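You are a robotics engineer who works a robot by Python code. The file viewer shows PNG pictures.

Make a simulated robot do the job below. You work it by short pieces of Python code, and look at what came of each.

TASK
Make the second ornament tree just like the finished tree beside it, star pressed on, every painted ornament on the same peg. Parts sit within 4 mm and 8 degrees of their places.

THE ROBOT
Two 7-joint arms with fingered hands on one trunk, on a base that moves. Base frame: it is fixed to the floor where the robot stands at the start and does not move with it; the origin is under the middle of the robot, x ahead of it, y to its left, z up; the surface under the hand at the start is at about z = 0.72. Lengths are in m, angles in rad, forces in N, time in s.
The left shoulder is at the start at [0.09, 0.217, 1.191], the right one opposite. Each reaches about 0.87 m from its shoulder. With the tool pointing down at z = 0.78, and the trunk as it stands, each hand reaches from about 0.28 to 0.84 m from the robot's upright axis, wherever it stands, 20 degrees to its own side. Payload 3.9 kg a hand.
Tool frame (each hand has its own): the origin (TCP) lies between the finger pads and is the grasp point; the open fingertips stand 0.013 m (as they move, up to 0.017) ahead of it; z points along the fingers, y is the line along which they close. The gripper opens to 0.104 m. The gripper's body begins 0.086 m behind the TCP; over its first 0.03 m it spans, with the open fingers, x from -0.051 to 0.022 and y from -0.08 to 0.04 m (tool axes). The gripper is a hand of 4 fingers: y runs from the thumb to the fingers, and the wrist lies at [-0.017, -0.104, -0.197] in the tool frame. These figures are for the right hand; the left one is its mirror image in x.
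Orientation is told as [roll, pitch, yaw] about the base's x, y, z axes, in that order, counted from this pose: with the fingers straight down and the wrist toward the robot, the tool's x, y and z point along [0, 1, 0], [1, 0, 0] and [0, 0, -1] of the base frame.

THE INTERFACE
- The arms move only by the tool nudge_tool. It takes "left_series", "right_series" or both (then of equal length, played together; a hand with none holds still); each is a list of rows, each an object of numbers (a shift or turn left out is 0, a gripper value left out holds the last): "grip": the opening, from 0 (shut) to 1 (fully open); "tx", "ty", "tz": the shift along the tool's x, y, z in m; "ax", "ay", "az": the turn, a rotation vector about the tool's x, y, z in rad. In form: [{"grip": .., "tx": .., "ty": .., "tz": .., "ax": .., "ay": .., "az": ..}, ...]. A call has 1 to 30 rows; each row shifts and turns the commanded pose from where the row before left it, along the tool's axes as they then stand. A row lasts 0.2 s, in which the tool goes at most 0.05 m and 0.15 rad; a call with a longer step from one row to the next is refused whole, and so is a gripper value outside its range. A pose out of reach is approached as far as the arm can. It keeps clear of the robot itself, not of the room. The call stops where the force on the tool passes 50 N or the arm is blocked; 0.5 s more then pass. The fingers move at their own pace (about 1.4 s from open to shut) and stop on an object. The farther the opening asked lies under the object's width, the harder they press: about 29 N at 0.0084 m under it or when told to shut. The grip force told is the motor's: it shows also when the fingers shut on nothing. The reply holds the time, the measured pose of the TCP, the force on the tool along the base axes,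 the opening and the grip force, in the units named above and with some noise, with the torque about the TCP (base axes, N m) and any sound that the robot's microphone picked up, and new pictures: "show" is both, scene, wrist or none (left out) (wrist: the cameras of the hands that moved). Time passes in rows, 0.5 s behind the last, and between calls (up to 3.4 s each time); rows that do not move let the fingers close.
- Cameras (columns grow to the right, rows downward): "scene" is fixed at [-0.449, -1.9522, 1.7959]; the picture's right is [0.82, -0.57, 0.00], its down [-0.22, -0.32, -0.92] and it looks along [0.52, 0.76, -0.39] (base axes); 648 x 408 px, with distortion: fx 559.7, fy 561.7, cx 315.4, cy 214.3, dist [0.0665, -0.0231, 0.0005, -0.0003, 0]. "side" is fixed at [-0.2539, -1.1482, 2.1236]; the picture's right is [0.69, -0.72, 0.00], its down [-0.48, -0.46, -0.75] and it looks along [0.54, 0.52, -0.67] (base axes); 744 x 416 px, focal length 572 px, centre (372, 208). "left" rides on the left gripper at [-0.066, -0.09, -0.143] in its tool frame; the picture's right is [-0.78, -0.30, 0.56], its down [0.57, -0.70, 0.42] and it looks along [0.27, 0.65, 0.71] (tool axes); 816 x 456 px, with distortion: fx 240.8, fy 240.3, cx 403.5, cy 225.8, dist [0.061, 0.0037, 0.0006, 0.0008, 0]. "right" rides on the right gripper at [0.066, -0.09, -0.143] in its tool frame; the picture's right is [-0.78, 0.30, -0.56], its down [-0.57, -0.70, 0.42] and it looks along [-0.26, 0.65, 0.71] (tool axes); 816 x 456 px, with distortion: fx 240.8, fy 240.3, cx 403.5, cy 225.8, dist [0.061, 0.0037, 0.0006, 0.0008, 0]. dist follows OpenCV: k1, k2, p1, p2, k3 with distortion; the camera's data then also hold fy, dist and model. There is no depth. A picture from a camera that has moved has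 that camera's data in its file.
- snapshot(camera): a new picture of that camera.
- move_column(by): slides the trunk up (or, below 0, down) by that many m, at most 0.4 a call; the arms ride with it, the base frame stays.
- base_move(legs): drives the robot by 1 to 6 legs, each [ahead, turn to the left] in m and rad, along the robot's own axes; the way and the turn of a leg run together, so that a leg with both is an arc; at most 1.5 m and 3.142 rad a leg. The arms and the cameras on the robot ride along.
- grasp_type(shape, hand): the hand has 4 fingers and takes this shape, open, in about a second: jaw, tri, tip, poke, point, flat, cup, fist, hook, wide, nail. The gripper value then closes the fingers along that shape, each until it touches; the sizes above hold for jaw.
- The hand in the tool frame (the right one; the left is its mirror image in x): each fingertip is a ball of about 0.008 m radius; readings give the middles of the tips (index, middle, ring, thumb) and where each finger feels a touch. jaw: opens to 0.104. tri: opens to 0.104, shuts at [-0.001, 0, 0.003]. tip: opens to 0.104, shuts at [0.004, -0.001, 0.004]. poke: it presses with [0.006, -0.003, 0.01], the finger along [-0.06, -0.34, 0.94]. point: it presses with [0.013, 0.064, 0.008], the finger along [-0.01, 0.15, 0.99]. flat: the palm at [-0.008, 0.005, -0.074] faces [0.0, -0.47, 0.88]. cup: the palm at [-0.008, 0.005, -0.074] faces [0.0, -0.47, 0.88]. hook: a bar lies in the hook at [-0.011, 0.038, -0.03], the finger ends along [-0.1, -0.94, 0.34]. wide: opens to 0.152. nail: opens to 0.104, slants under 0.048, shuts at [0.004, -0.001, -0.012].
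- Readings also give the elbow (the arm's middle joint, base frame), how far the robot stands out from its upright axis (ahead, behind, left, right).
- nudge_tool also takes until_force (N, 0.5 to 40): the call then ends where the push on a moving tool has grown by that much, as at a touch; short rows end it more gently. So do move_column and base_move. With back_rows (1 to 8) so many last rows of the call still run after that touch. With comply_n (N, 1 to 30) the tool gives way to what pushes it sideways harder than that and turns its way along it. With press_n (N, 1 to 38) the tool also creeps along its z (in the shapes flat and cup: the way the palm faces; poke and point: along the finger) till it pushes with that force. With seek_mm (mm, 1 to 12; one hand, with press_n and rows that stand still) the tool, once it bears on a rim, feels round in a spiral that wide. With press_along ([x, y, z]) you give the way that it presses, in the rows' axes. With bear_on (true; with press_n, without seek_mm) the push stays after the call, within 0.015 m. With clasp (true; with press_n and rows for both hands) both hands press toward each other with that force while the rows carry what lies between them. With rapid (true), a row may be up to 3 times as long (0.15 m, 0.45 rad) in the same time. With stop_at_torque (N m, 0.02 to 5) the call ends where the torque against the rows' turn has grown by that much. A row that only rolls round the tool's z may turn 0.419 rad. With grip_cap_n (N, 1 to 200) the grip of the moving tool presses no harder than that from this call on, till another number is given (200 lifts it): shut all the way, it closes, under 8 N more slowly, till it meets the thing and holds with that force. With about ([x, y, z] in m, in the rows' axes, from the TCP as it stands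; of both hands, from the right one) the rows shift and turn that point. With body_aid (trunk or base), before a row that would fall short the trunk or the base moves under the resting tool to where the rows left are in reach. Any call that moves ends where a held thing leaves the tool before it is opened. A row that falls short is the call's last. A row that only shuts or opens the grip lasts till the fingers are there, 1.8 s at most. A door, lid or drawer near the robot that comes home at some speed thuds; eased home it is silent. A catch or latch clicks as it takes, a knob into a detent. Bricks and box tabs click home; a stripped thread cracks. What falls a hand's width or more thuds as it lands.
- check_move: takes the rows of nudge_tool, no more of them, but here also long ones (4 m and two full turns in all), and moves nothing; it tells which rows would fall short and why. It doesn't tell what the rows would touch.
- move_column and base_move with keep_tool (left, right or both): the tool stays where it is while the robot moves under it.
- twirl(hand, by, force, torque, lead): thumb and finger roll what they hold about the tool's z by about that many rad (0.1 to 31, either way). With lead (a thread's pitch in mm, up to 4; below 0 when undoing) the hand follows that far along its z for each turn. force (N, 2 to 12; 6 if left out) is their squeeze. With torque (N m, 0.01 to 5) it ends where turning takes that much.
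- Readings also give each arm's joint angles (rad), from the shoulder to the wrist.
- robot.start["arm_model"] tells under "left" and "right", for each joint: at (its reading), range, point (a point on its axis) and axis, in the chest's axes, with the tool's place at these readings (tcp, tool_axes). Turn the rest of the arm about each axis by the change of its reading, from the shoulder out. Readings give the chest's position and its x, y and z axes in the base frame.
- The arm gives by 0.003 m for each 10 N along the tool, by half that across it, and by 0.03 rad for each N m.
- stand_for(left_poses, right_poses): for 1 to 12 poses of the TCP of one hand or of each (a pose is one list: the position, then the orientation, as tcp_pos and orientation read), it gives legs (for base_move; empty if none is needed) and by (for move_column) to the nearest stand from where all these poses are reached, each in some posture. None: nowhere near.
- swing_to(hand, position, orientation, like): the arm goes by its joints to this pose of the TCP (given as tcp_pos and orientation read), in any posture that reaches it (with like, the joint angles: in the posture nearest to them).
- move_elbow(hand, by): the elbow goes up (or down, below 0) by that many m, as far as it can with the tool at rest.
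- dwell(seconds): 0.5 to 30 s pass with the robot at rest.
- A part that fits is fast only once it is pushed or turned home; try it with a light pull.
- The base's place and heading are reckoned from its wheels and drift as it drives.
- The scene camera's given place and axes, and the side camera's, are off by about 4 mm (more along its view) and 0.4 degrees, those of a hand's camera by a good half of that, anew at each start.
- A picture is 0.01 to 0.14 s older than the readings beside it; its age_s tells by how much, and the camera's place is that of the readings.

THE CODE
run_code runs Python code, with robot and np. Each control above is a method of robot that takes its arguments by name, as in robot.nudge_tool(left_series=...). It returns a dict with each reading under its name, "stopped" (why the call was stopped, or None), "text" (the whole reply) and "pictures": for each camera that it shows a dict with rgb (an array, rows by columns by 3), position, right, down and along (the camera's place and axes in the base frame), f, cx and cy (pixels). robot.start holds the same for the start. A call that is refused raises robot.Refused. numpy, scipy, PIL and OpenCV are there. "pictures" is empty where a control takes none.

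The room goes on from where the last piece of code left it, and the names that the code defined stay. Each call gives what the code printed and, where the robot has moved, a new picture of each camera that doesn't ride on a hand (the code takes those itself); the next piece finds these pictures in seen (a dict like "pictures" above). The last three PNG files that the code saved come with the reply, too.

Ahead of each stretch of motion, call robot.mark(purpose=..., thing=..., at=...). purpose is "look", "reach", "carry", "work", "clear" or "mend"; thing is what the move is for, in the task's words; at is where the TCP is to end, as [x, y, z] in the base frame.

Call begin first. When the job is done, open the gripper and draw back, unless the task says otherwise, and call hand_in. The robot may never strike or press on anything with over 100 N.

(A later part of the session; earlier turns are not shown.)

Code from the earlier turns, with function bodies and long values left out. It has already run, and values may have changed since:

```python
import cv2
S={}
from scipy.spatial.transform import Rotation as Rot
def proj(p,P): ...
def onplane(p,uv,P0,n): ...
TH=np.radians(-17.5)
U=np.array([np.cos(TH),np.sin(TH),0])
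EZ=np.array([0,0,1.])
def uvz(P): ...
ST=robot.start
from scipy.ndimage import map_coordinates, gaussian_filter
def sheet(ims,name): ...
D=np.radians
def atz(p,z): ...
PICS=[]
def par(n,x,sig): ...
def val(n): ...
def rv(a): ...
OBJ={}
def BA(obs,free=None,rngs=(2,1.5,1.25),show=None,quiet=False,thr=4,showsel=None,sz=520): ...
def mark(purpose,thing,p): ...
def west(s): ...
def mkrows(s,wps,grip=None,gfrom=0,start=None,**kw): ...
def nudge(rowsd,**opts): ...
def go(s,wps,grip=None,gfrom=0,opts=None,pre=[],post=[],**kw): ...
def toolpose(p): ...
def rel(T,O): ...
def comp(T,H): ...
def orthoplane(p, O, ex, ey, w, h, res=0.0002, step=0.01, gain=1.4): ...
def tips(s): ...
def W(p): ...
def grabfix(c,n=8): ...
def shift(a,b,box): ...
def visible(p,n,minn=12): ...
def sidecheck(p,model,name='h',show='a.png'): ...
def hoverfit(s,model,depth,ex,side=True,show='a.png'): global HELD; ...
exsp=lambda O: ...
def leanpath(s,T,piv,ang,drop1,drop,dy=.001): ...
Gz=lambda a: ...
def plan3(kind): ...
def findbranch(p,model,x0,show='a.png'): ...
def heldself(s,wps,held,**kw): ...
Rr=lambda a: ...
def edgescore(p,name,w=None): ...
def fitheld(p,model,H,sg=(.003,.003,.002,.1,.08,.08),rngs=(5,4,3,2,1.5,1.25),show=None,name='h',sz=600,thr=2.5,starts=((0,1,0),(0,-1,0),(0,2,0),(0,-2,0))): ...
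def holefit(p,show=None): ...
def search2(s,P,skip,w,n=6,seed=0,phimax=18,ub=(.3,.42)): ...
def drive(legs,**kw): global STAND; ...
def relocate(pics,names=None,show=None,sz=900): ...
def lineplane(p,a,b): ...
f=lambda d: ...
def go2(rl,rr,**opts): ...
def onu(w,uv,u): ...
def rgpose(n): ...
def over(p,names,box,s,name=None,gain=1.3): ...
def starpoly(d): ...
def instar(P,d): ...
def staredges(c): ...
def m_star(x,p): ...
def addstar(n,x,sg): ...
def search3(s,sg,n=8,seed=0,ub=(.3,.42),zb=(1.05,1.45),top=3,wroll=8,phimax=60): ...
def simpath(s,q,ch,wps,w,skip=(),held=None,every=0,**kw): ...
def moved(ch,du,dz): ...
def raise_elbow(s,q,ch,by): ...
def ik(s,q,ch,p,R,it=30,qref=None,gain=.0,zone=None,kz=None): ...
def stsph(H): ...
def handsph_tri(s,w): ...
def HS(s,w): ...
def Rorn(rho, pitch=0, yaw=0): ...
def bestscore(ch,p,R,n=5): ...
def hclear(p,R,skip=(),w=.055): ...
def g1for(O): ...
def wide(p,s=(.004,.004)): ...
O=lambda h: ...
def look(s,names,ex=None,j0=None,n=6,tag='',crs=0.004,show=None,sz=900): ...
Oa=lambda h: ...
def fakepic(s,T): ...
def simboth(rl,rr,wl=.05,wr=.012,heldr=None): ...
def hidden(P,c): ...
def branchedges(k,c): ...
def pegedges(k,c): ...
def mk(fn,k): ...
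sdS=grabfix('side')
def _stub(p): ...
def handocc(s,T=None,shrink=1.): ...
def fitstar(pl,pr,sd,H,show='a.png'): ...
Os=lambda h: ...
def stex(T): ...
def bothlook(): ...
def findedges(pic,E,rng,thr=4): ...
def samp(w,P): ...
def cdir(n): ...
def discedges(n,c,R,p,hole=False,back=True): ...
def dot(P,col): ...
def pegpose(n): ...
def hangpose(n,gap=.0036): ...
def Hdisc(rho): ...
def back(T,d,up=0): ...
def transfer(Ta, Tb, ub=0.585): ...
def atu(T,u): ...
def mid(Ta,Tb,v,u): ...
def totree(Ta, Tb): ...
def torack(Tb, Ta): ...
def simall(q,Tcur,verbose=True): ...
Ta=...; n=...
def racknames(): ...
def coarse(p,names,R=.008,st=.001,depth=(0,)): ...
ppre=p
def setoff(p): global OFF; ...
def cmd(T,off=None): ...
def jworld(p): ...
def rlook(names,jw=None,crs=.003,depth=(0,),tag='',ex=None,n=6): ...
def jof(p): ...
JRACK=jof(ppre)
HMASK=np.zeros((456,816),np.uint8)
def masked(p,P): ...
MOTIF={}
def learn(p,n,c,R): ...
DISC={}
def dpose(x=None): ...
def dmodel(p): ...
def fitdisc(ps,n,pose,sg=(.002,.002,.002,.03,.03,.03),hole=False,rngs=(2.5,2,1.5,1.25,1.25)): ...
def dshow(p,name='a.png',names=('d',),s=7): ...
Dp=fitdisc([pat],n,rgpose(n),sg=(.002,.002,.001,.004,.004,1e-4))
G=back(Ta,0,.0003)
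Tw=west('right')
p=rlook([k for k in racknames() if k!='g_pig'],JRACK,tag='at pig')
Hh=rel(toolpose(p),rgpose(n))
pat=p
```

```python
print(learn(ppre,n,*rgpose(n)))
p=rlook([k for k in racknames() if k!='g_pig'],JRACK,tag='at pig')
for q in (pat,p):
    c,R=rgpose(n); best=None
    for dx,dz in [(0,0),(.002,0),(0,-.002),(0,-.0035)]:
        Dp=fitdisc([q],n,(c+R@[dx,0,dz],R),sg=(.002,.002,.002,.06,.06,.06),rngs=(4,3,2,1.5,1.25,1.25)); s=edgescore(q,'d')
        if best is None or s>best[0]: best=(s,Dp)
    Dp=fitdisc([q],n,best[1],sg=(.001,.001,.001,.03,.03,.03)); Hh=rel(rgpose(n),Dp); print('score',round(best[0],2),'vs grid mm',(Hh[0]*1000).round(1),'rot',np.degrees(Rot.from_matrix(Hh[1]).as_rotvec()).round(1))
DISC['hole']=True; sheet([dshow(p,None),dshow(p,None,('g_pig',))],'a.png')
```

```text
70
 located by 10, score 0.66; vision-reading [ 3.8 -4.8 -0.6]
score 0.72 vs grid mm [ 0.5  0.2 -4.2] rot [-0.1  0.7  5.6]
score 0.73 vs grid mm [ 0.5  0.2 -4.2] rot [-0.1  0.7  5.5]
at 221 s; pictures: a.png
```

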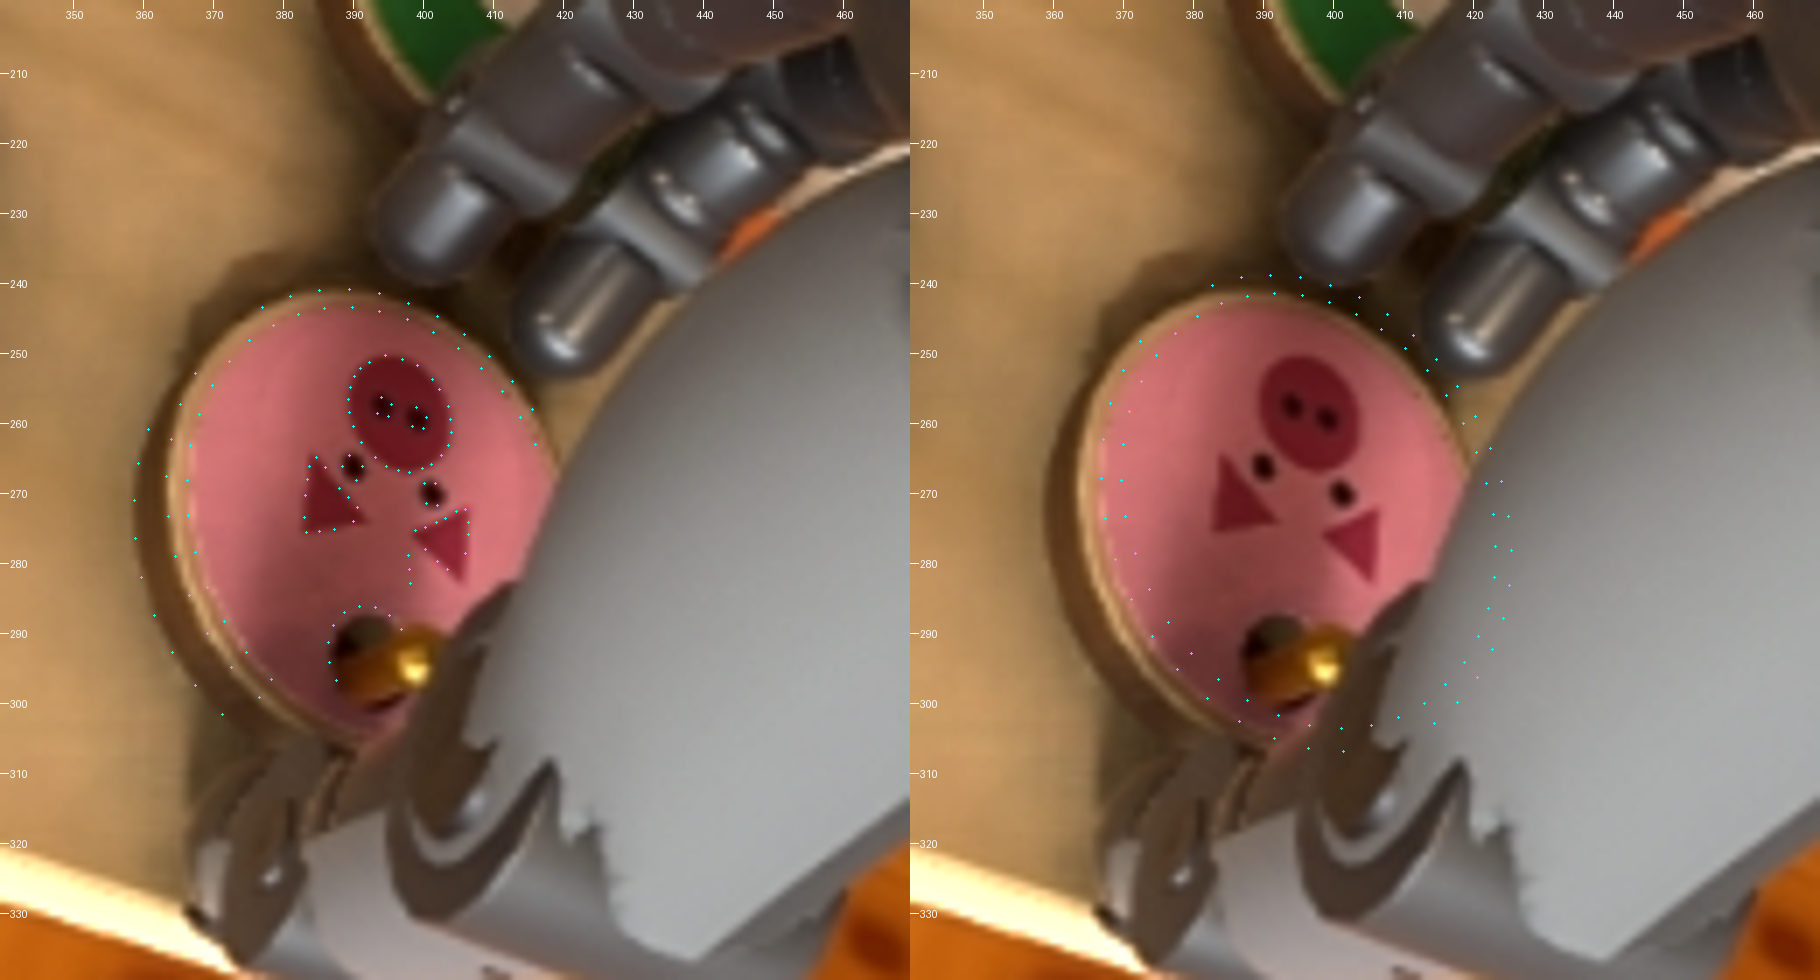

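```python
Hh=rel(toolpose(p),Dp); print('disc in tool',(Hh[0]*1000).round(1))
Tw=west('right'); piv=Tw[0]+Tw[1]@[0,.036,.004]; Rn=rv(Tw[1][:,0]*-.027)@Tw[1]
Tn=(piv-Rn@[0,.036,.004]+Tw[1]@[Hh[0][0]+.0002,Hh[0][1]-.0036,-.0002],Rn)
mark('reach','pig ornament',Tn[0]); rows,_=mkrows('right',[Tn],n=2,ease=False)
r=nudge({'right':rows+[{'grip':.40},{},{}]},grip_cap_n=6); tips('right')
p=rlook([k for k in racknames() if k!='g_pig'],JRACK,tag='held pig'); Dp=fitdisc([p],n,Dp,sg=(.002,.002,.002,.05,.05,.05))
Hh=rel(rgpose(n),Dp); print('vs grid mm',(Hh[0]*1000).round(1),'rot',np.degrees(Rot.from_matrix(Hh[1]).as_rotvec()).round(1),edgescore(p,'d')); HD=rel(toolpose(p),Dp); print('in tool',(HD[0]*1000).round(1),HD[1][:,2])
DISC['hole']=True; dshow(p)
```

```text
disc in tool [0.8 3.  6.6]
  vs plan mm [-1.1 -0.7  2.1] deg [-0.2 -0.5 -0.3]
right uvz [ 0.7641 -0.1533  0.979 ] F [-3.5, 0.8, 1.7] T [-0.02, -0.12, -0.03] w 0.0446 ff 6.4 q [ 1.54  1.05 -1.89  1.86  0.4  -0.72 -1.18] elb [ 0.36 -0.4   1.23] chz 1.17
  t 222.7 stopped: None left_mean force: [-0.12, 0.27, -0.02] right_mean force: [-4.24, 0.79, 1.27] right_touch: [[0.0069, 0.0238, 0.0058], [-0.0095, 0.0233, 0.0067], -, [0.0023, -0.0308, 0.0073]] right joints allow a turn about the tool's z of: [2.967, -2.793]
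  tips [[0.0092, 0.0289, 0.0038], [-0.0111, 0.0281, 0.0044], [-0.03, -0.006, -0.0616], [0.0002, -0.0335, 0.0029]] ['right_touch: [[0.0069, 0.0238, 0.0058], [-0.0095, 0.0233, 0.0067], None, [0.0023, -0.0308, 0.0073]]']
 located by 10, score 0.66; vision-reading [ 3.  -4.9 -0.6]
vs grid mm [ 1.  -1.  -4.7] rot [-1.3  2.2  6. ] 0.20411591066067244
in tool [0.3 6.2 7.1] [ 0.037  -0.011  -0.9993]
at 223 s; pictures: scene, side, a.png
```

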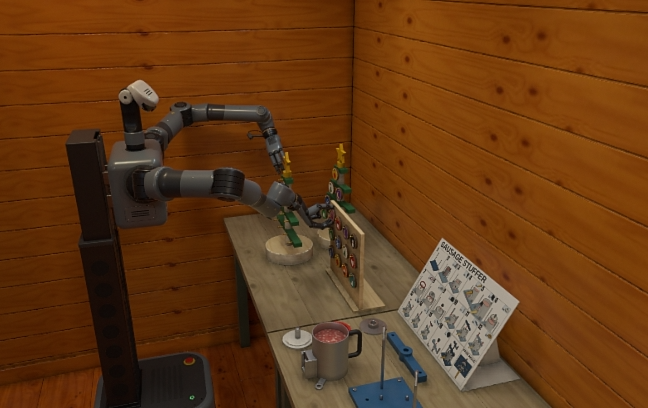

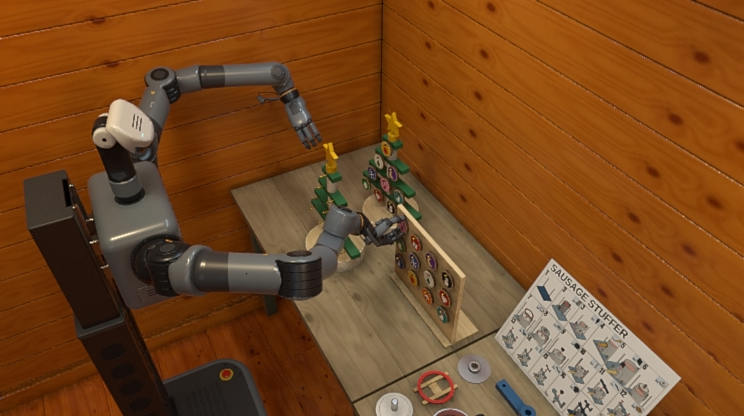

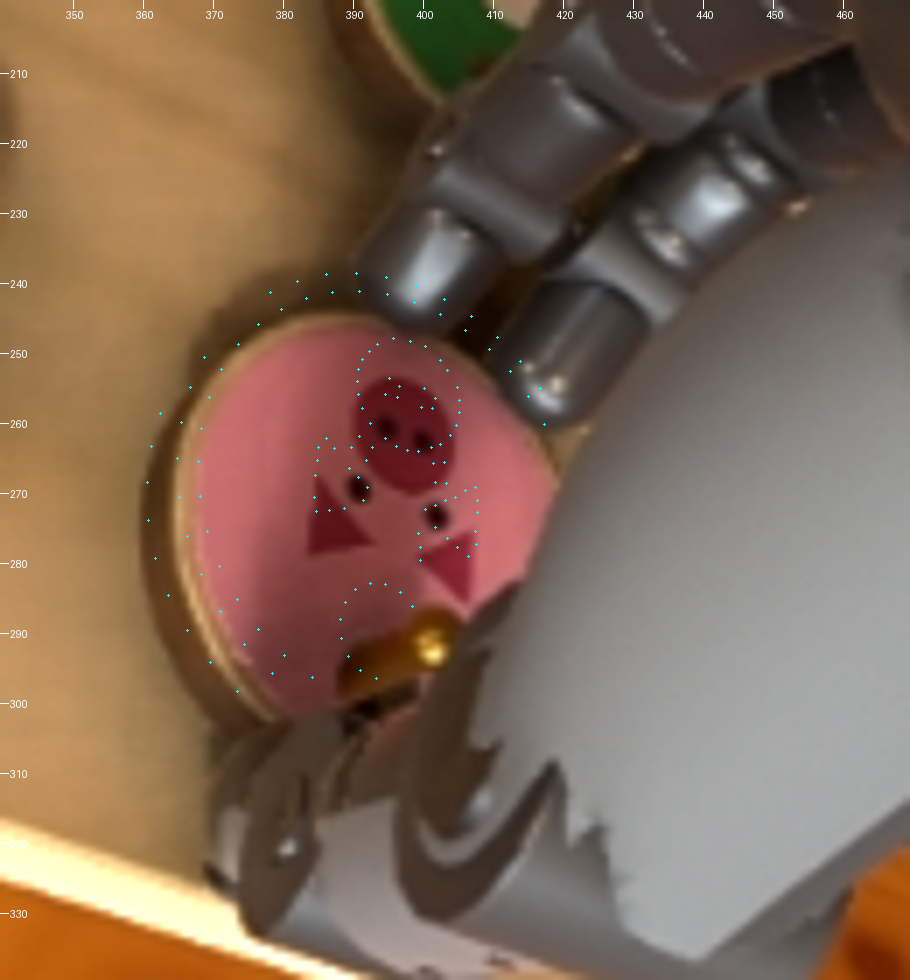

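```python
p1=[q for q in PICS if q['tag']=='at pig'][0]; ims=[]
def fitmulti(q,n,pose,starts,sg=(.002,.002,.002,.06,.06,.06)):
    best=None; c,R=pose
    for d in starts:
        Dq=fitdisc(q,n,(c+R@d,R),sg=sg,rngs=(3,2,1.5,1.25,1.25)); s=edgescore(q[0],'d')
        if best is None or s>best[0]: best=(s,Dq)
    return fitdisc(q,n,best[1],sg=np.array(sg)/2,rngs=(1.25,1.25)),best[0]
for q in (p1,p):
    Dq,s=fitmulti([q],n,rgpose(n),[[0,y,z] for y in (0,.002,.004) for z in (0,-.002,-.004)])
    Hh=rel(rgpose(n),Dq); print('score',round(s,2),'vs grid mm',(Hh[0]*1000).round(1),'rot',np.degrees(Rot.from_matrix(Hh[1]).as_rotvec()).round(1),'in tool',(rel(toolpose(q),Dq)[0]*1000).round(1)); ims.append(dshow(q,None))
sheet(ims,'a.png')
sd=grabfix('side'); sc=grabfix('scene'); print('rack top right corner shift px',shift(sdS['rgb'],sd['rgb'],(445,255,475,300)),shift(S['scene']['rgb'],sc['rgb'],(352,220,372,250)))
```

```text
score 0.71 vs grid mm [-0.7 -0.4 -2.6] rot [2.4 0.  0.4] in tool [0.1 7.7 6. ]
score 0.74 vs grid mm [ 0.6  4.1 -4.6] rot [-0.3  0.6  5. ] in tool [-0.9  1.2  6.9]
rack top right corner shift px [ 0.0086 -0.0045] [0.104 0.072]
at 223 s; pictures: a.png
```

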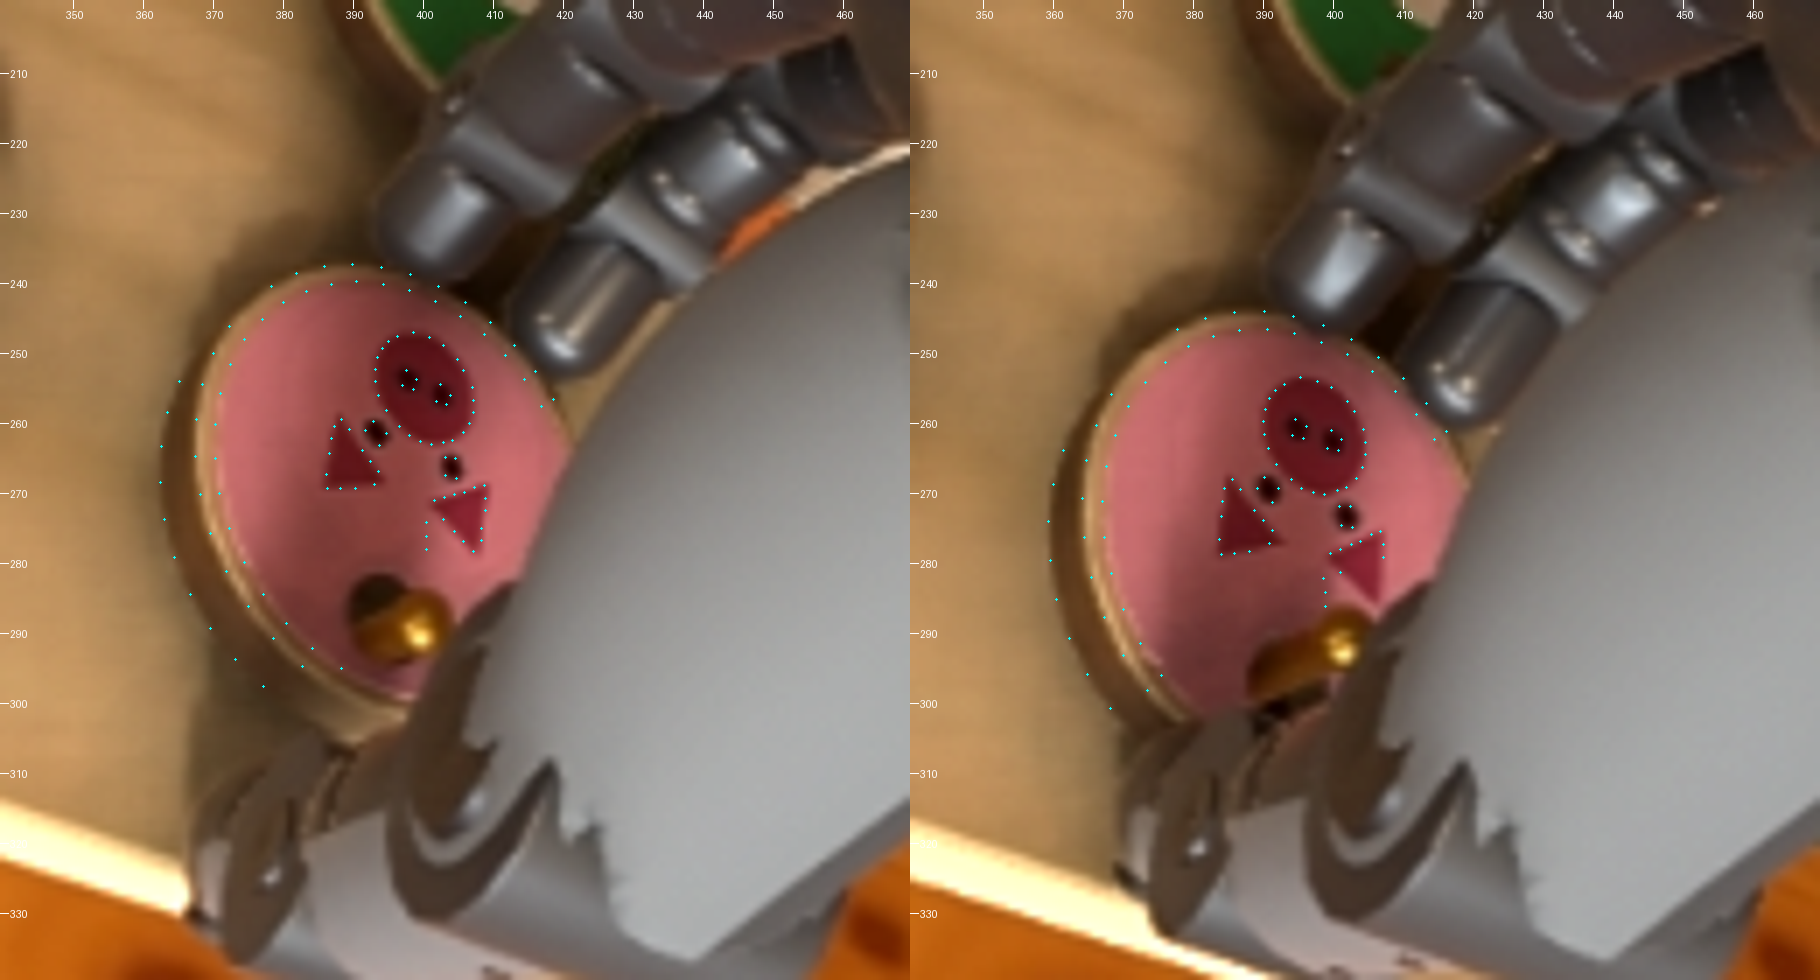

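```python
Tp=toolpose(p); nb=-rgpose(n)[1][:,2]; print('board normal in tool',Tp[1].T@nb)
setoff(p); c,R=rgpose(n)
Rt=Rorn(D(100),yaw=val('rg')[3]-TH); Rt=rv(Rt[:,0]*-D(2.2))@Rt       # thumb 2.5 mm deeper than the fingers' line
board=c-R[:,2]*.0120
Tn=(board+R[:,0]*.0005+EZ*.0005-Rt@np.array([-.0002,.0032,.0132+.0006]),Rt); print((uvz(cmd(Tn)[0]-west('right')[0])*1000).round(1),np.degrees(Rot.from_matrix(cmd(Tn)[1]@west('right')[1].T).magnitude()))
mark('mend','pig ornament',cmd(Tn)[0]); rows,_=mkrows('right',[cmd(Tn)],n=2,ease=False)
nudge({'right':[{'grip':.57},{}]+rows})
r=nudge({'right':[{},{},{},{},{},{}]},press_n=2.5); tips('right')
p=rlook([k for k in racknames() if k!='g_pig'],JRACK,tag='at pig2'); Dp,s=fitmulti([p],n,rgpose(n),[[0,y,z] for y in (0,.002) for z in (0,-.002,-.004)])
Hh=rel(rgpose(n),Dp); print('score',round(s,2),'vs grid mm',(Hh[0]*1000).round(1),'rot',np.degrees(Rot.from_matrix(Hh[1]).as_rotvec()).round(1)); HD=rel(toolpose(p),Dp); print('in tool',(HD[0]*1000).round(1),HD[1][:,2],'board normal',toolpose(p)[1].T@nb); dshow(p)
```

```text
board normal in tool [-0.0038 -0.0198  0.9998]
[ 0.6  0.4 -1.2] 1.0939175688834317
  vs plan mm [-1.5 -1.2  0.5] deg [-0.4 -0.  -0.1]
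right uvz [ 0.7639 -0.1536  0.9769] F [-2.6, 0.6, 1.4] T [-0.09, -0.08, -0.02] w 0.06 ff 0.1 q [ 1.56  1.05 -1.9   1.86  0.44 -0.7  -1.21] elb [ 0.36 -0.4   1.23] chz 1.17
  t 225.7 stopped: None right_touch: [-, -, -, [0.0012, -0.0428, 0.0111]] right joints allow a turn about the tool's z of: [3.142, -2.793]
  vs plan mm [-1.2 -1.3  1.1] deg [-0.1 -0.1  0.1]
right uvz [ 0.7637 -0.1541  0.9777] F [-2.7, -0.3, 2.9] T [-0.06, -0.16, 0.0] w 0.0595 ff 0.0 q [ 1.56  1.05 -1.9   1.86  0.44 -0.7  -1.21] elb [ 0.36 -0.4   1.23] chz 1.17
  t 227.3 stopped: None left_mean force: [-0.07, -0.07, 0.08] right_mean force: [-2.25, 0.32, 2.86] right_touch: [-, -, -, [0.002, -0.0418, 0.011]] right joints allow a turn about the tool's z of: [3.142, -2.793]
  tips [[0.0097, 0.0369, 0.0046], [-0.0111, 0.0366, 0.0041], [-0.0306, -0.0073, -0.0535], [-0.0001, -0.0392, 0.003]] ['right_touch: [None, None, None, [0.002, -0.0418, 0.011]]']
 located by 10, score 0.65; vision-reading [ 4.7 -4.4 -0.3]
score 0.74 vs grid mm [ 0.8 -0.  -3.9] rot [0.2 0.6 3.3]
in tool [-0.5  4.3  5. ] [ 0.0095  0.0426 -0.999 ] board normal [ 0.0006 -0.0419  0.9991]
at 227 s; pictures: scene, side, a.png
```

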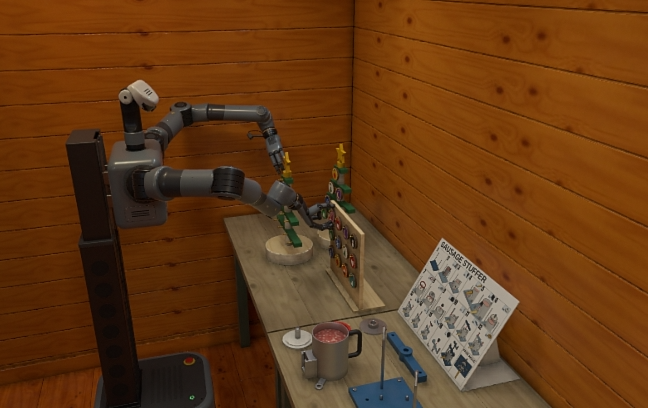

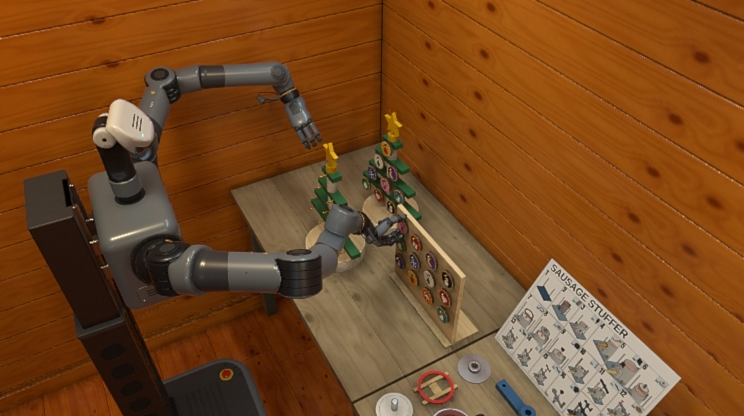

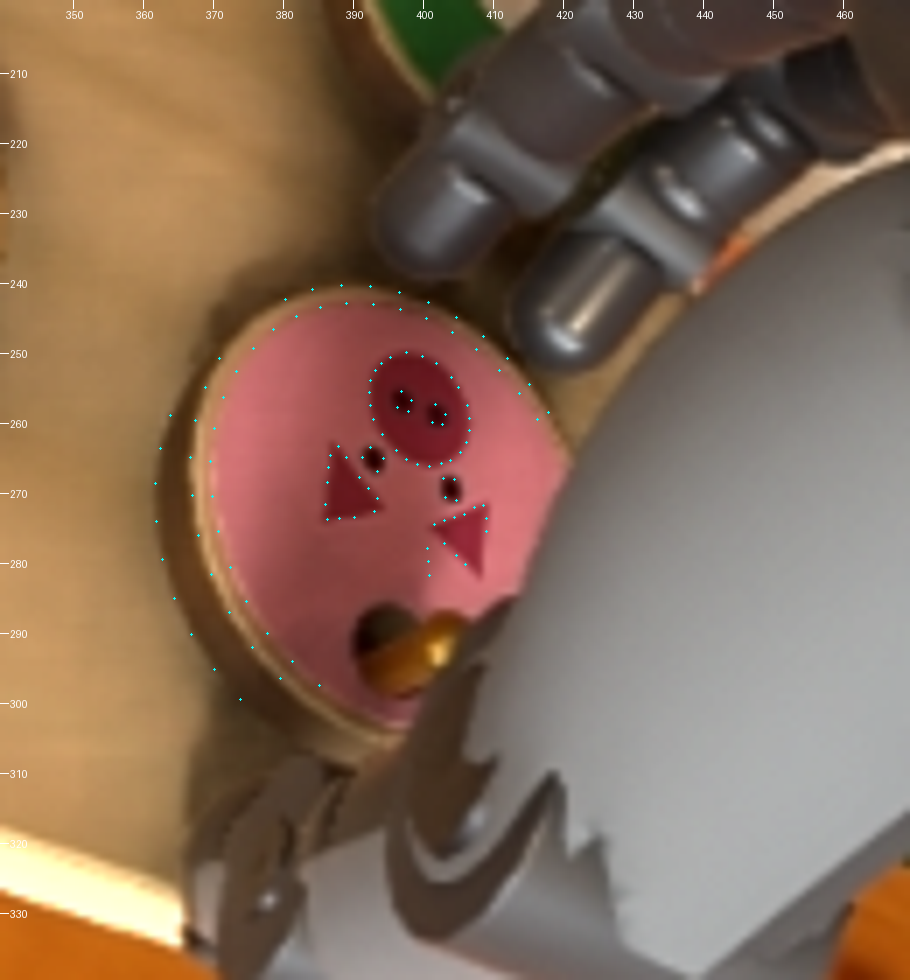

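```python
Tw=west('right'); Rn=rv(Tw[1][:,0]*D(.7))@Tw[1]
rows,_=mkrows('right',[(Tw[0]-U*.002,Rn),(Tw[0]-U*.002-EZ*.0013,Rn)],n=2,ease=False,blend=0); rows[1]['grip']=.515
nudge({'right':rows+[{}]})
r=nudge({'right':[{},{},{},{},{},{}]},press_n=2.5); tips('right')
p=rlook([k for k in racknames() if k!='g_pig'],JRACK,tag='at pig2'); Dp,s=fitmulti([p],n,Dp,[[0,0,0]])
Hh=rel(rgpose(n),Dp); print('score',round(s,2),'vs grid mm',(Hh[0]*1000).round(1),'rot',np.degrees(Rot.from_matrix(Hh[1]).as_rotvec()).round(1)); HD=rel(toolpose(p),Dp); print('in tool',(HD[0]*1000).round(1),'board normal',toolpose(p)[1].T@nb); dshow(p)
```

```text
vs plan mm [1.7 0.2 1.1] deg [ 0.4 -0.   0.1]
right uvz [ 0.7634 -0.1539  0.9775] F [-0.2, -0.3, 4.7] T [-0.08, -0.08, -0.02] w 0.0573 ff 5.6 q [ 1.54  1.06 -1.89  1.86  0.41 -0.7  -1.18] elb [ 0.36 -0.4   1.23] chz 1.17
  t 228.4 stopped: None right_touch: [-, -, -, [0.0031, -0.0429, 0.0122]] right joints allow a turn about the tool's z of: [2.967, -2.793]
  vs plan mm [1.2 0.1 0.5] deg [ 0.3 -0.2 -0. ]
right uvz [ 0.7636 -0.1539  0.9773] F [-3.0, -0.3, 4.3] T [-0.1, -0.11, 0.0] w 0.0573 ff 6.3 q [ 1.54  1.05 -1.89  1.85  0.4  -0.7  -1.18] elb [ 0.36 -0.4   1.23] chz 1.17
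  t 229.7 stopped: None left_mean force: [-0.03, 0.17, -0.3] right_mean force: [-1.52, 0.25, 4.38] right_touch: [-, -, -, [0.0028, -0.0422, 0.012]] right joints allow a turn about the tool's z of: [3.142, -2.967]
  tips [[0.0107, 0.0336, 0.0036], [-0.0113, 0.0347, 0.0048], [-0.031, -0.0044, -0.0649], [-0.0001, -0.0392, 0.003]] ['right_touch: [None, None, None, [0.0028, -0.0422, 0.012]]']
 located by 10, score 0.66; vision-reading [ 4.4 -4.4 -0.1]
score 0.74 vs grid mm [ 0.2 -0.1 -4.5] rot [-0.2  0.8  3.9]
in tool [-0.9  4.3  6. ] board normal [ 0.0037 -0.0263  0.9996]
at 230 s; pictures: scene, side, a.png
```

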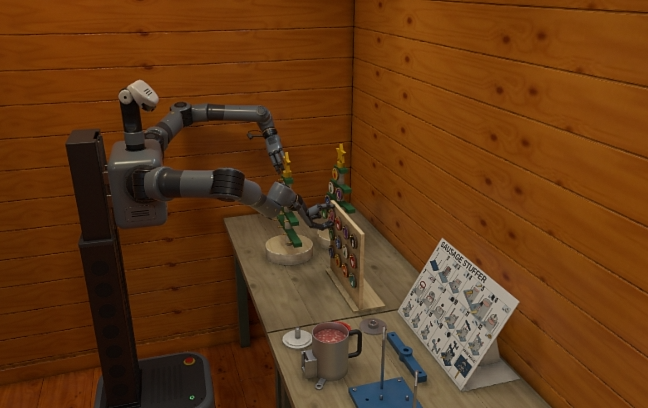

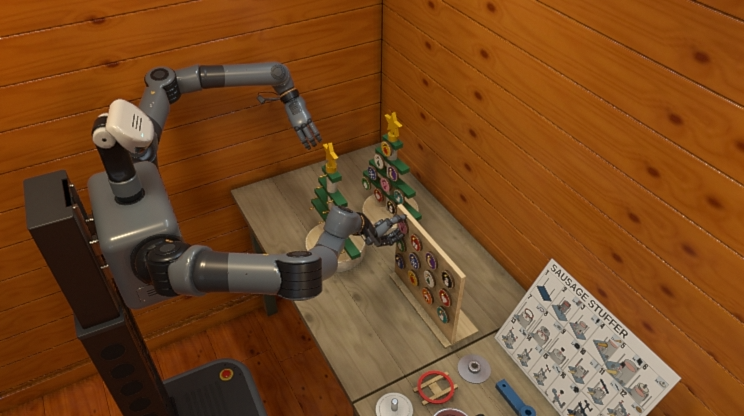

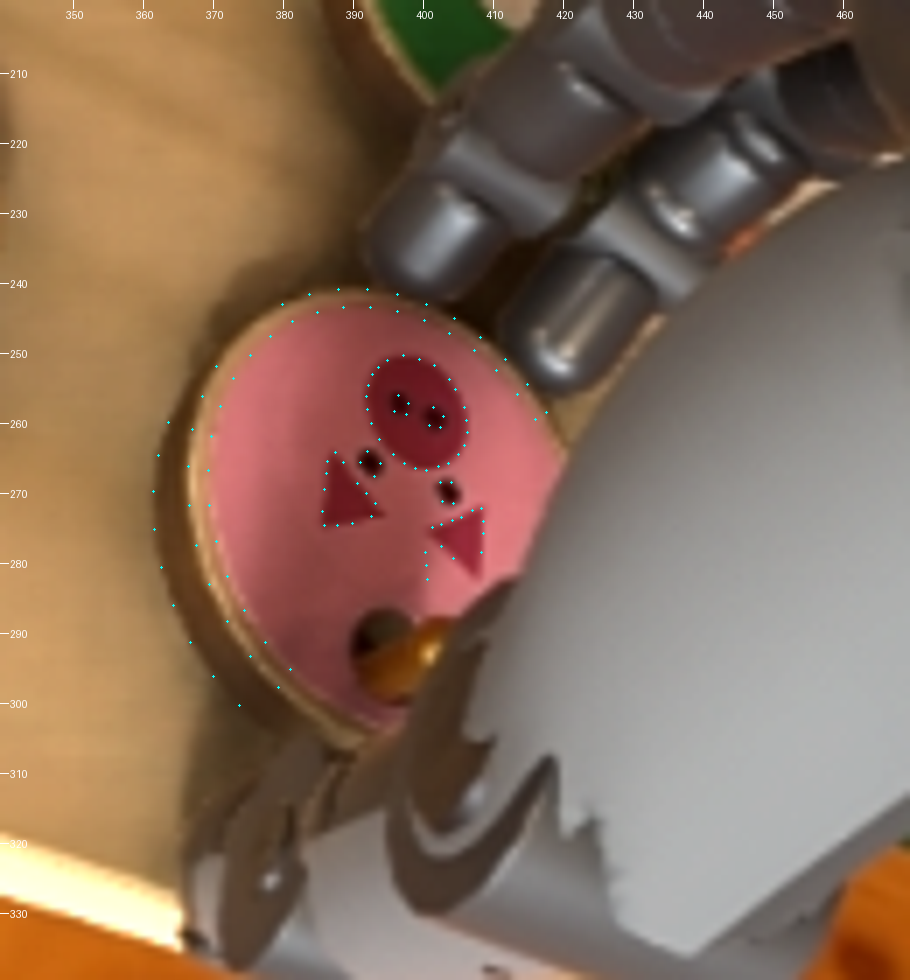

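```python
Tw=west('right'); Rn=rv(Tw[1][:,0]*D(1.2))@Tw[1]
rows,_=mkrows('right',[(Tw[0]-U*.004+EZ*.0003,Rn)],n=2,ease=False)
nudge({'right':rows+[{}]}); tips('right')
r=nudge({'right':[{},{},{},{},{},{}]},press_n=3); tips('right')
p=rlook([k for k in racknames() if k!='g_pig'],JRACK,tag='at pig2'); Dp,s=fitmulti([p],n,Dp,[[0,0,0]])
Hh=rel(rgpose(n),Dp); print('score',round(s,2),'vs grid mm',(Hh[0]*1000).round(1),'rot',np.degrees(Rot.from_matrix(Hh[1]).as_rotvec()).round(1)); HD=rel(toolpose(p),Dp); print('in tool',(HD[0]*1000).round(1),'board normal',toolpose(p)[1].T@nb); dshow(p)
```

```text
vs plan mm [ 1.5  2.  -3.5] deg [-0.3  0.4  0.1]
right uvz [ 0.7611 -0.152   0.9741] F [-0.2, -0.8, -1.1] T [-0.01, 0.02, 0.02] w 0.0522 ff 0.1 q [ 1.52  1.06 -1.88  1.86  0.36 -0.72 -1.16] elb [ 0.36 -0.4   1.22] chz 1.1697
  t 230.8 stopped: None right joints allow a turn about the tool's z of: [2.967, -2.967]
  tips [[0.0102, 0.0345, 0.0043], [-0.0113, 0.0347, 0.0048], [-0.0298, -0.0072, -0.0575], [-0.0003, -0.0354, 0.003]] []
  vs plan mm [3.6 1.2 0.9] deg [ 0.1 -0.2 -0.1]
right uvz [ 0.7647 -0.1508  0.975 ] F [-3.0, 0.2, 0.5] T [-0.03, -0.18, -0.02] w 0.0527 ff 0.0 q [ 1.52  1.05 -1.88  1.85  0.36 -0.72 -1.16] elb [ 0.36 -0.4   1.22] chz 1.1692
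  t 232.3 stopped: None left_mean force: [-0.13, -0.06, -0.14] right_mean force: [-1.65, -0.12, -0.22] right_touch: [-, -, -, [0.0035, -0.0407, 0.0128]] right joints allow a turn about the tool's z of: [2.967, -2.967]
  tips [[0.0102, 0.0345, 0.0043], [-0.0113, 0.0347, 0.0048], [-0.0303, -0.0066, -0.054], [-0.0003, -0.0354, 0.003]] ['right_touch: [None, None, None, [0.0035, -0.0407, 0.0128]]']
 located by 10, score 0.66; vision-reading [ 2.6 -6.8 -0.6]
score 0.72 vs grid mm [-0.5 -0.2 -4.7] rot [-0.3  0.6  1.8]
in tool [-1.4  1.7  6.8] board normal [ 0.0048 -0.01    0.9999]
at 232 s; pictures: scene, side, a.png
```

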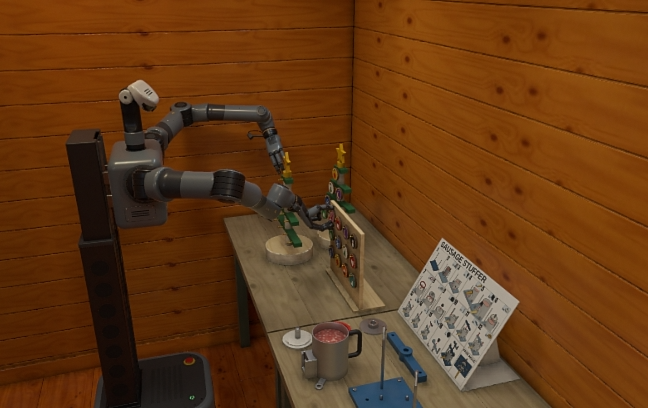

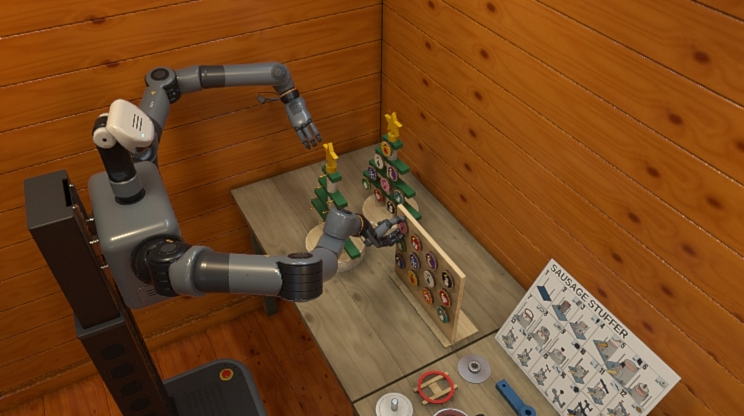

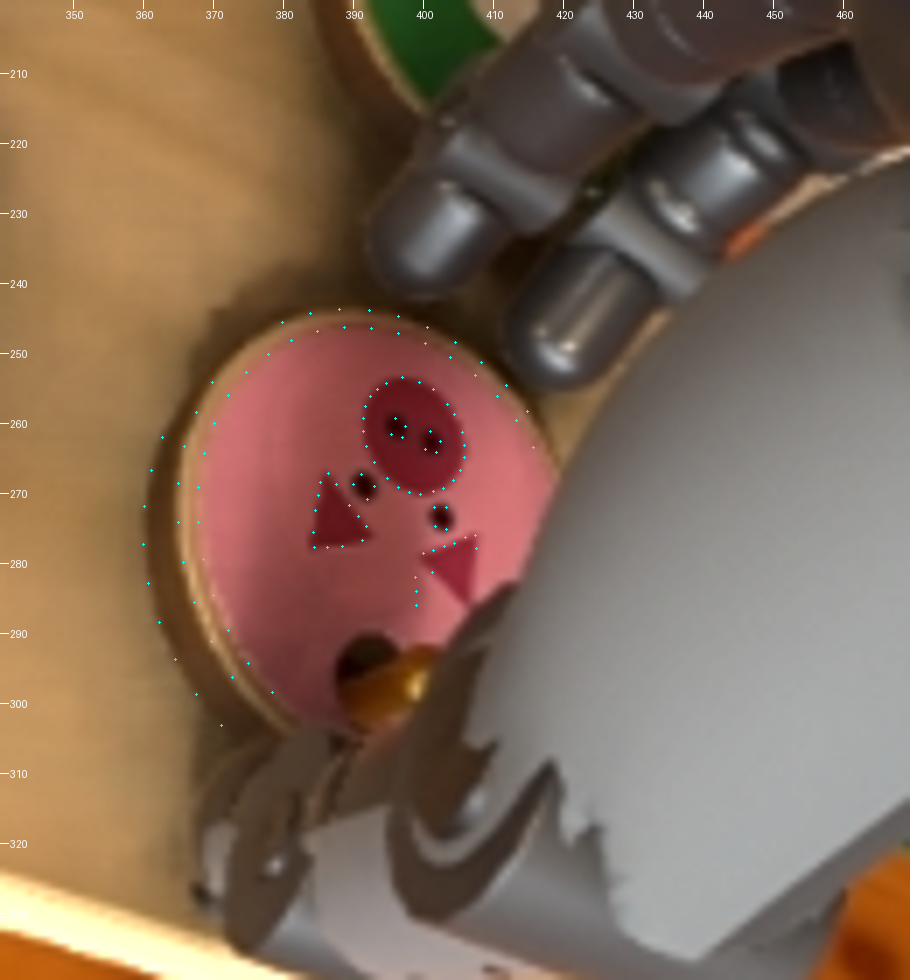

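```python
r=nudge({'right':[{'grip':.41},{},{}]},grip_cap_n=5); tips('right')
p=rlook([k for k in racknames() if k!='g_pig'],JRACK,tag='held pig'); Dp,s=fitmulti([p],n,Dp,[[0,0,0],[0,.002,0],[0,.004,0]])
def drep(p,Dp,s,ref):
    Hh=rel(ref,Dp); HD=rel(toolpose(p),Dp); print(' disc score',round(s,2),'vs place (right,up,out) mm',(Hh[0]*1000).round(1),'rot',np.degrees(Rot.from_matrix(Hh[1]).as_rotvec()).round(1),'| in tool',(HD[0]*1000).round(1),'normal',HD[1][:,2].round(3)); return HD
HD=drep(p,Dp,s,rgpose(n)); a=dshow(p,None)
up=.0023-rel(rgpose(n),Dp)[0][1]
Tw=west('right'); go('right',[(Tw[0]-U*.0055+EZ*up*.7,Tw[1])],n=4,ease=False); tips('right')
p=rlook([k for k in racknames() if k!='g_pig'],JRACK,tag='held pig'); Dp,s=fitmulti([p],n,comp(toolpose(p),HD),[[0,0,0],[0,0,-.002],[0,-.002,-.004]]); HD=drep(p,Dp,s,rgpose(n))
sheet([a,dshow(p,None)],'a.png')
```

```text
vs plan mm [-0.5 -1.4  0.6] deg [ 0.1 -0.2 -0. ]
right uvz [ 0.7642 -0.1522  0.9756] F [-3.3, -0.2, 0.8] T [-0.03, -0.19, -0.01] w 0.0459 ff 4.9 q [ 1.52  1.05 -1.88  1.85  0.36 -0.72 -1.16] elb [ 0.36 -0.4   1.22] chz 1.1692
  t 233.6 stopped: None left_mean force: [-0.07, 0.08, -0.07] right_mean force: [-4.25, 0.58, 0.85] right_touch: [[0.007, 0.0242, 0.0051], [-0.0102, 0.0244, 0.0057], -, [0.002, -0.0328, 0.0095]] right joints allow a turn about the tool's z of: [2.967, -2.967]
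  tips [[0.0087, 0.0301, 0.0041], [-0.0111, 0.0295, 0.0034], [-0.0289, -0.0072, -0.0609], [0.0004, -0.0331, 0.0025]] ['right_touch: [[0.007, 0.0242, 0.0051], [-0.0102, 0.0244, 0.0057], None, [0.002, -0.0328, 0.0095]]']
 located by 10, score 0.66; vision-reading [ 3.5 -5.6 -0.6]
 disc score 0.72 vs place (right,up,out) mm [-0.6 -0.2 -4.4] rot [-0.5  0.6  1.8] | in tool [-1.6  2.4  6.1] normal [ 0.005 -0.002 -1.   ]
  vs plan mm [-0.7 -1.8 -1.8] deg [0.2 0.2 0.1]
right uvz [ 0.7583 -0.1531  0.9751] F [-2.4, 0.5, 0.9] T [-0.01, -0.04, -0.01] w 0.0405 ff 1.8 q [ 1.52  1.06 -1.88  1.88  0.36 -0.73 -1.16] elb [ 0.36 -0.41  1.23] chz 1.1692
  t 234.9 stopped: None right_touch: [[0.007, 0.0223, 0.0043], [-0.0091, 0.022, 0.0049], -, [-0.0003, -0.0262, 0.008]] right joints allow a turn about the tool's z of: [2.967, -2.967]
  tips [[0.0089, 0.0283, 0.004], [-0.0108, 0.0272, 0.004], [-0.0298, -0.0049, -0.0622], [-0.0001, -0.028, 0.003]] ['right_touch: [[0.007, 0.0223, 0.0043], [-0.0091, 0.022, 0.0049], None, [-0.0003, -0.0262, 0.008]]']
 located by 10, score 0.67; vision-reading [ 3.8 -4.5  0.3]
 disc score 0.73 vs place (right,up,out) mm [-0.3  1.5 -1. ] rot [-6.6  2.3  1.2] | in tool [-1.3  1.   8.3] normal [ 0.014 -0.109 -0.994]
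at 235 s; pictures: scene, side, a.png
```

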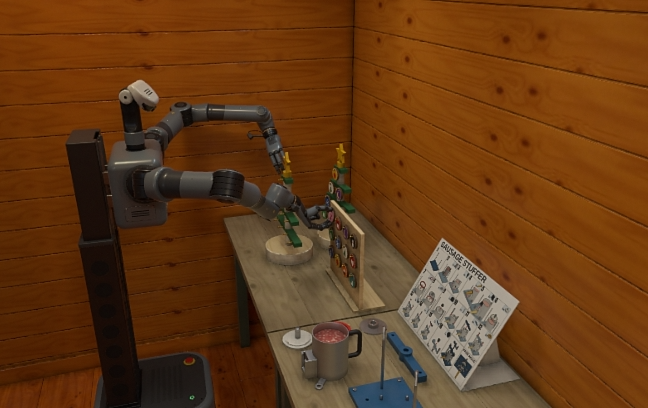

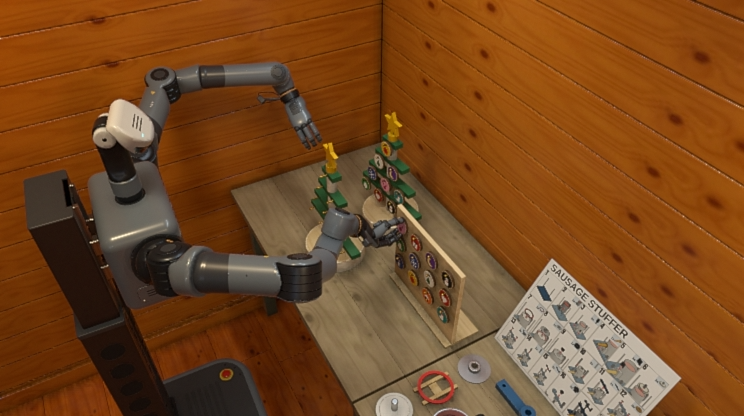

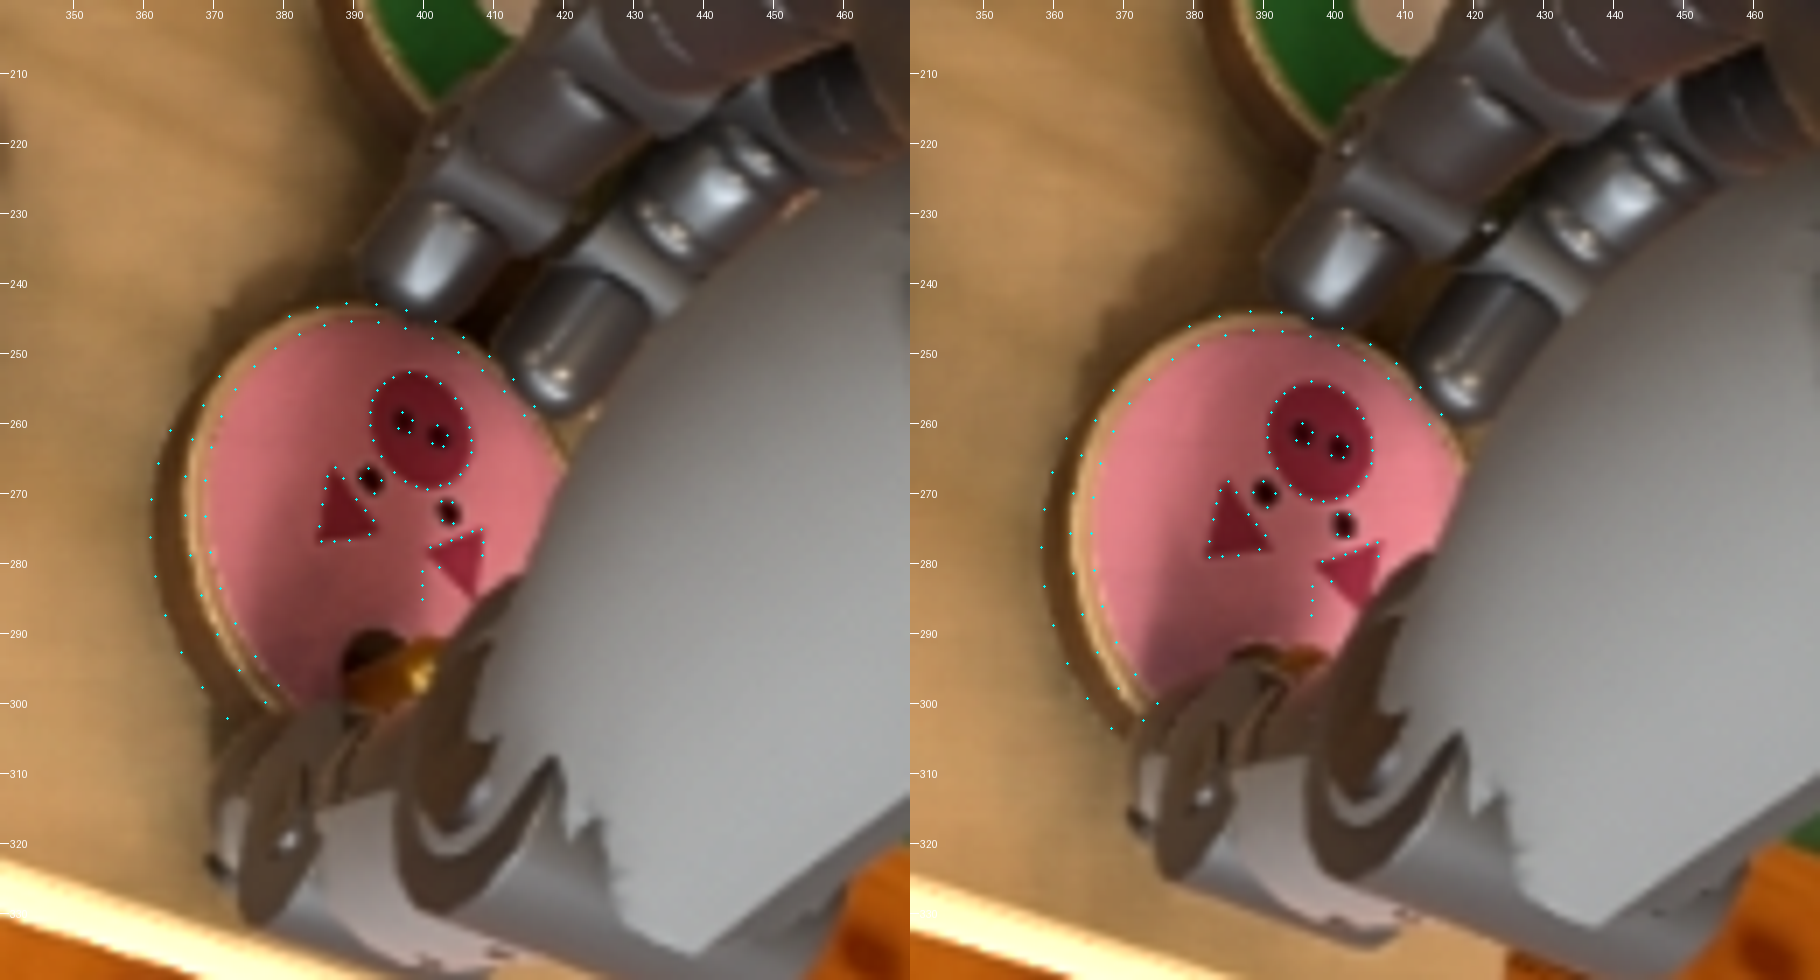

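```python
import inspect
print(ST['text'])
p=rlook(racknames(),JRACK if 'JRACK' in globals() else None,crs=.003)
from PIL import Image
Image.fromarray(p['rgb']).resize((1632,912),Image.LANCZOS).save('a.png')
Dp2,s=fitmulti([p],'pig',Dp,[np.zeros(3)])
HD=drep(p,Dp2,s,rgpose('pig'))
dshow(p,'b.png')
```

```text
clock: 234.9
left_tcp_pos: [0.7374, 0.0831, 1.0296]
left_orientation: [0.358, 0.0, -2.016]
left_wrist_force: [0.2, 0.5, -0.5]
left_torque: [0.0, -0.02, 0.02]
left_width: 0.05
left_finger_force: 0.1
left_shape: jaw
left_fingertips: [[-0.0103, 0.0333, 0.004], [0.0106, 0.0336, 0.0042], [0.0319, 0.0327, -0.0003], [-0.0002, -0.0347, 0.0032]]
left_joint angles: [1.468, 1.492, -1.4, 1.511, 2.436, -1.141, -1.628]
left_elbow: [0.4167, 0.3476, 1.2542]
right_tcp_pos: [0.6778, -0.3784, 0.9751]
right_orientation: [-1.505, 1.393, 1.347]
right_wrist_force: [-2.4, 0.5, 0.9]
right_torque: [-0.01, -0.04, -0.01]
right_width: 0.0405
right_finger_force: 1.8
right_shape: tri
right_fingertips: [[0.0089, 0.0283, 0.004], [-0.0108, 0.0272, 0.004], [-0.0298, -0.0049, -0.0622], [-0.0001, -0.028, 0.003]]
right_touch: [[0.007, 0.0223, 0.0043], [-0.0091, 0.022, 0.0049], -, [-0.0003, -0.0262, 0.008]]
right_joint angles: [1.522, 1.065, -1.878, 1.876, 0.358, -0.726, -1.157]
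right_elbow: [0.2219, -0.5019, 1.2251]
right joints allow a turn about the tool's z of: [2.967, -2.967]
trunk travel left (down, up): [-0.623, 0.317]
robot x, y, heading: [0.0505, -0.0219, -0.334]
stands out: [0.725, 0.238, 0.537, 0.474]
chest position: [0.0511, -0.0205, 1.1692]
chest axes: [[0.9446, -0.3281, 0.0003], [0.3281, 0.9446, -0.0001], [-0.0002, 0.0002, 1.0]]
 located by 11, score 0.62; vision-reading [ 3.9 -4.6  0.2]
 disc score 0.72 vs place (right,up,out) mm [-0.3  1.5 -0.9] rot [-6.5  2.3  1.2] | in tool [-1.3  0.9  8.2] normal [ 0.015 -0.107 -0.994]
at 235 s; pictures: a.png, b.png
```

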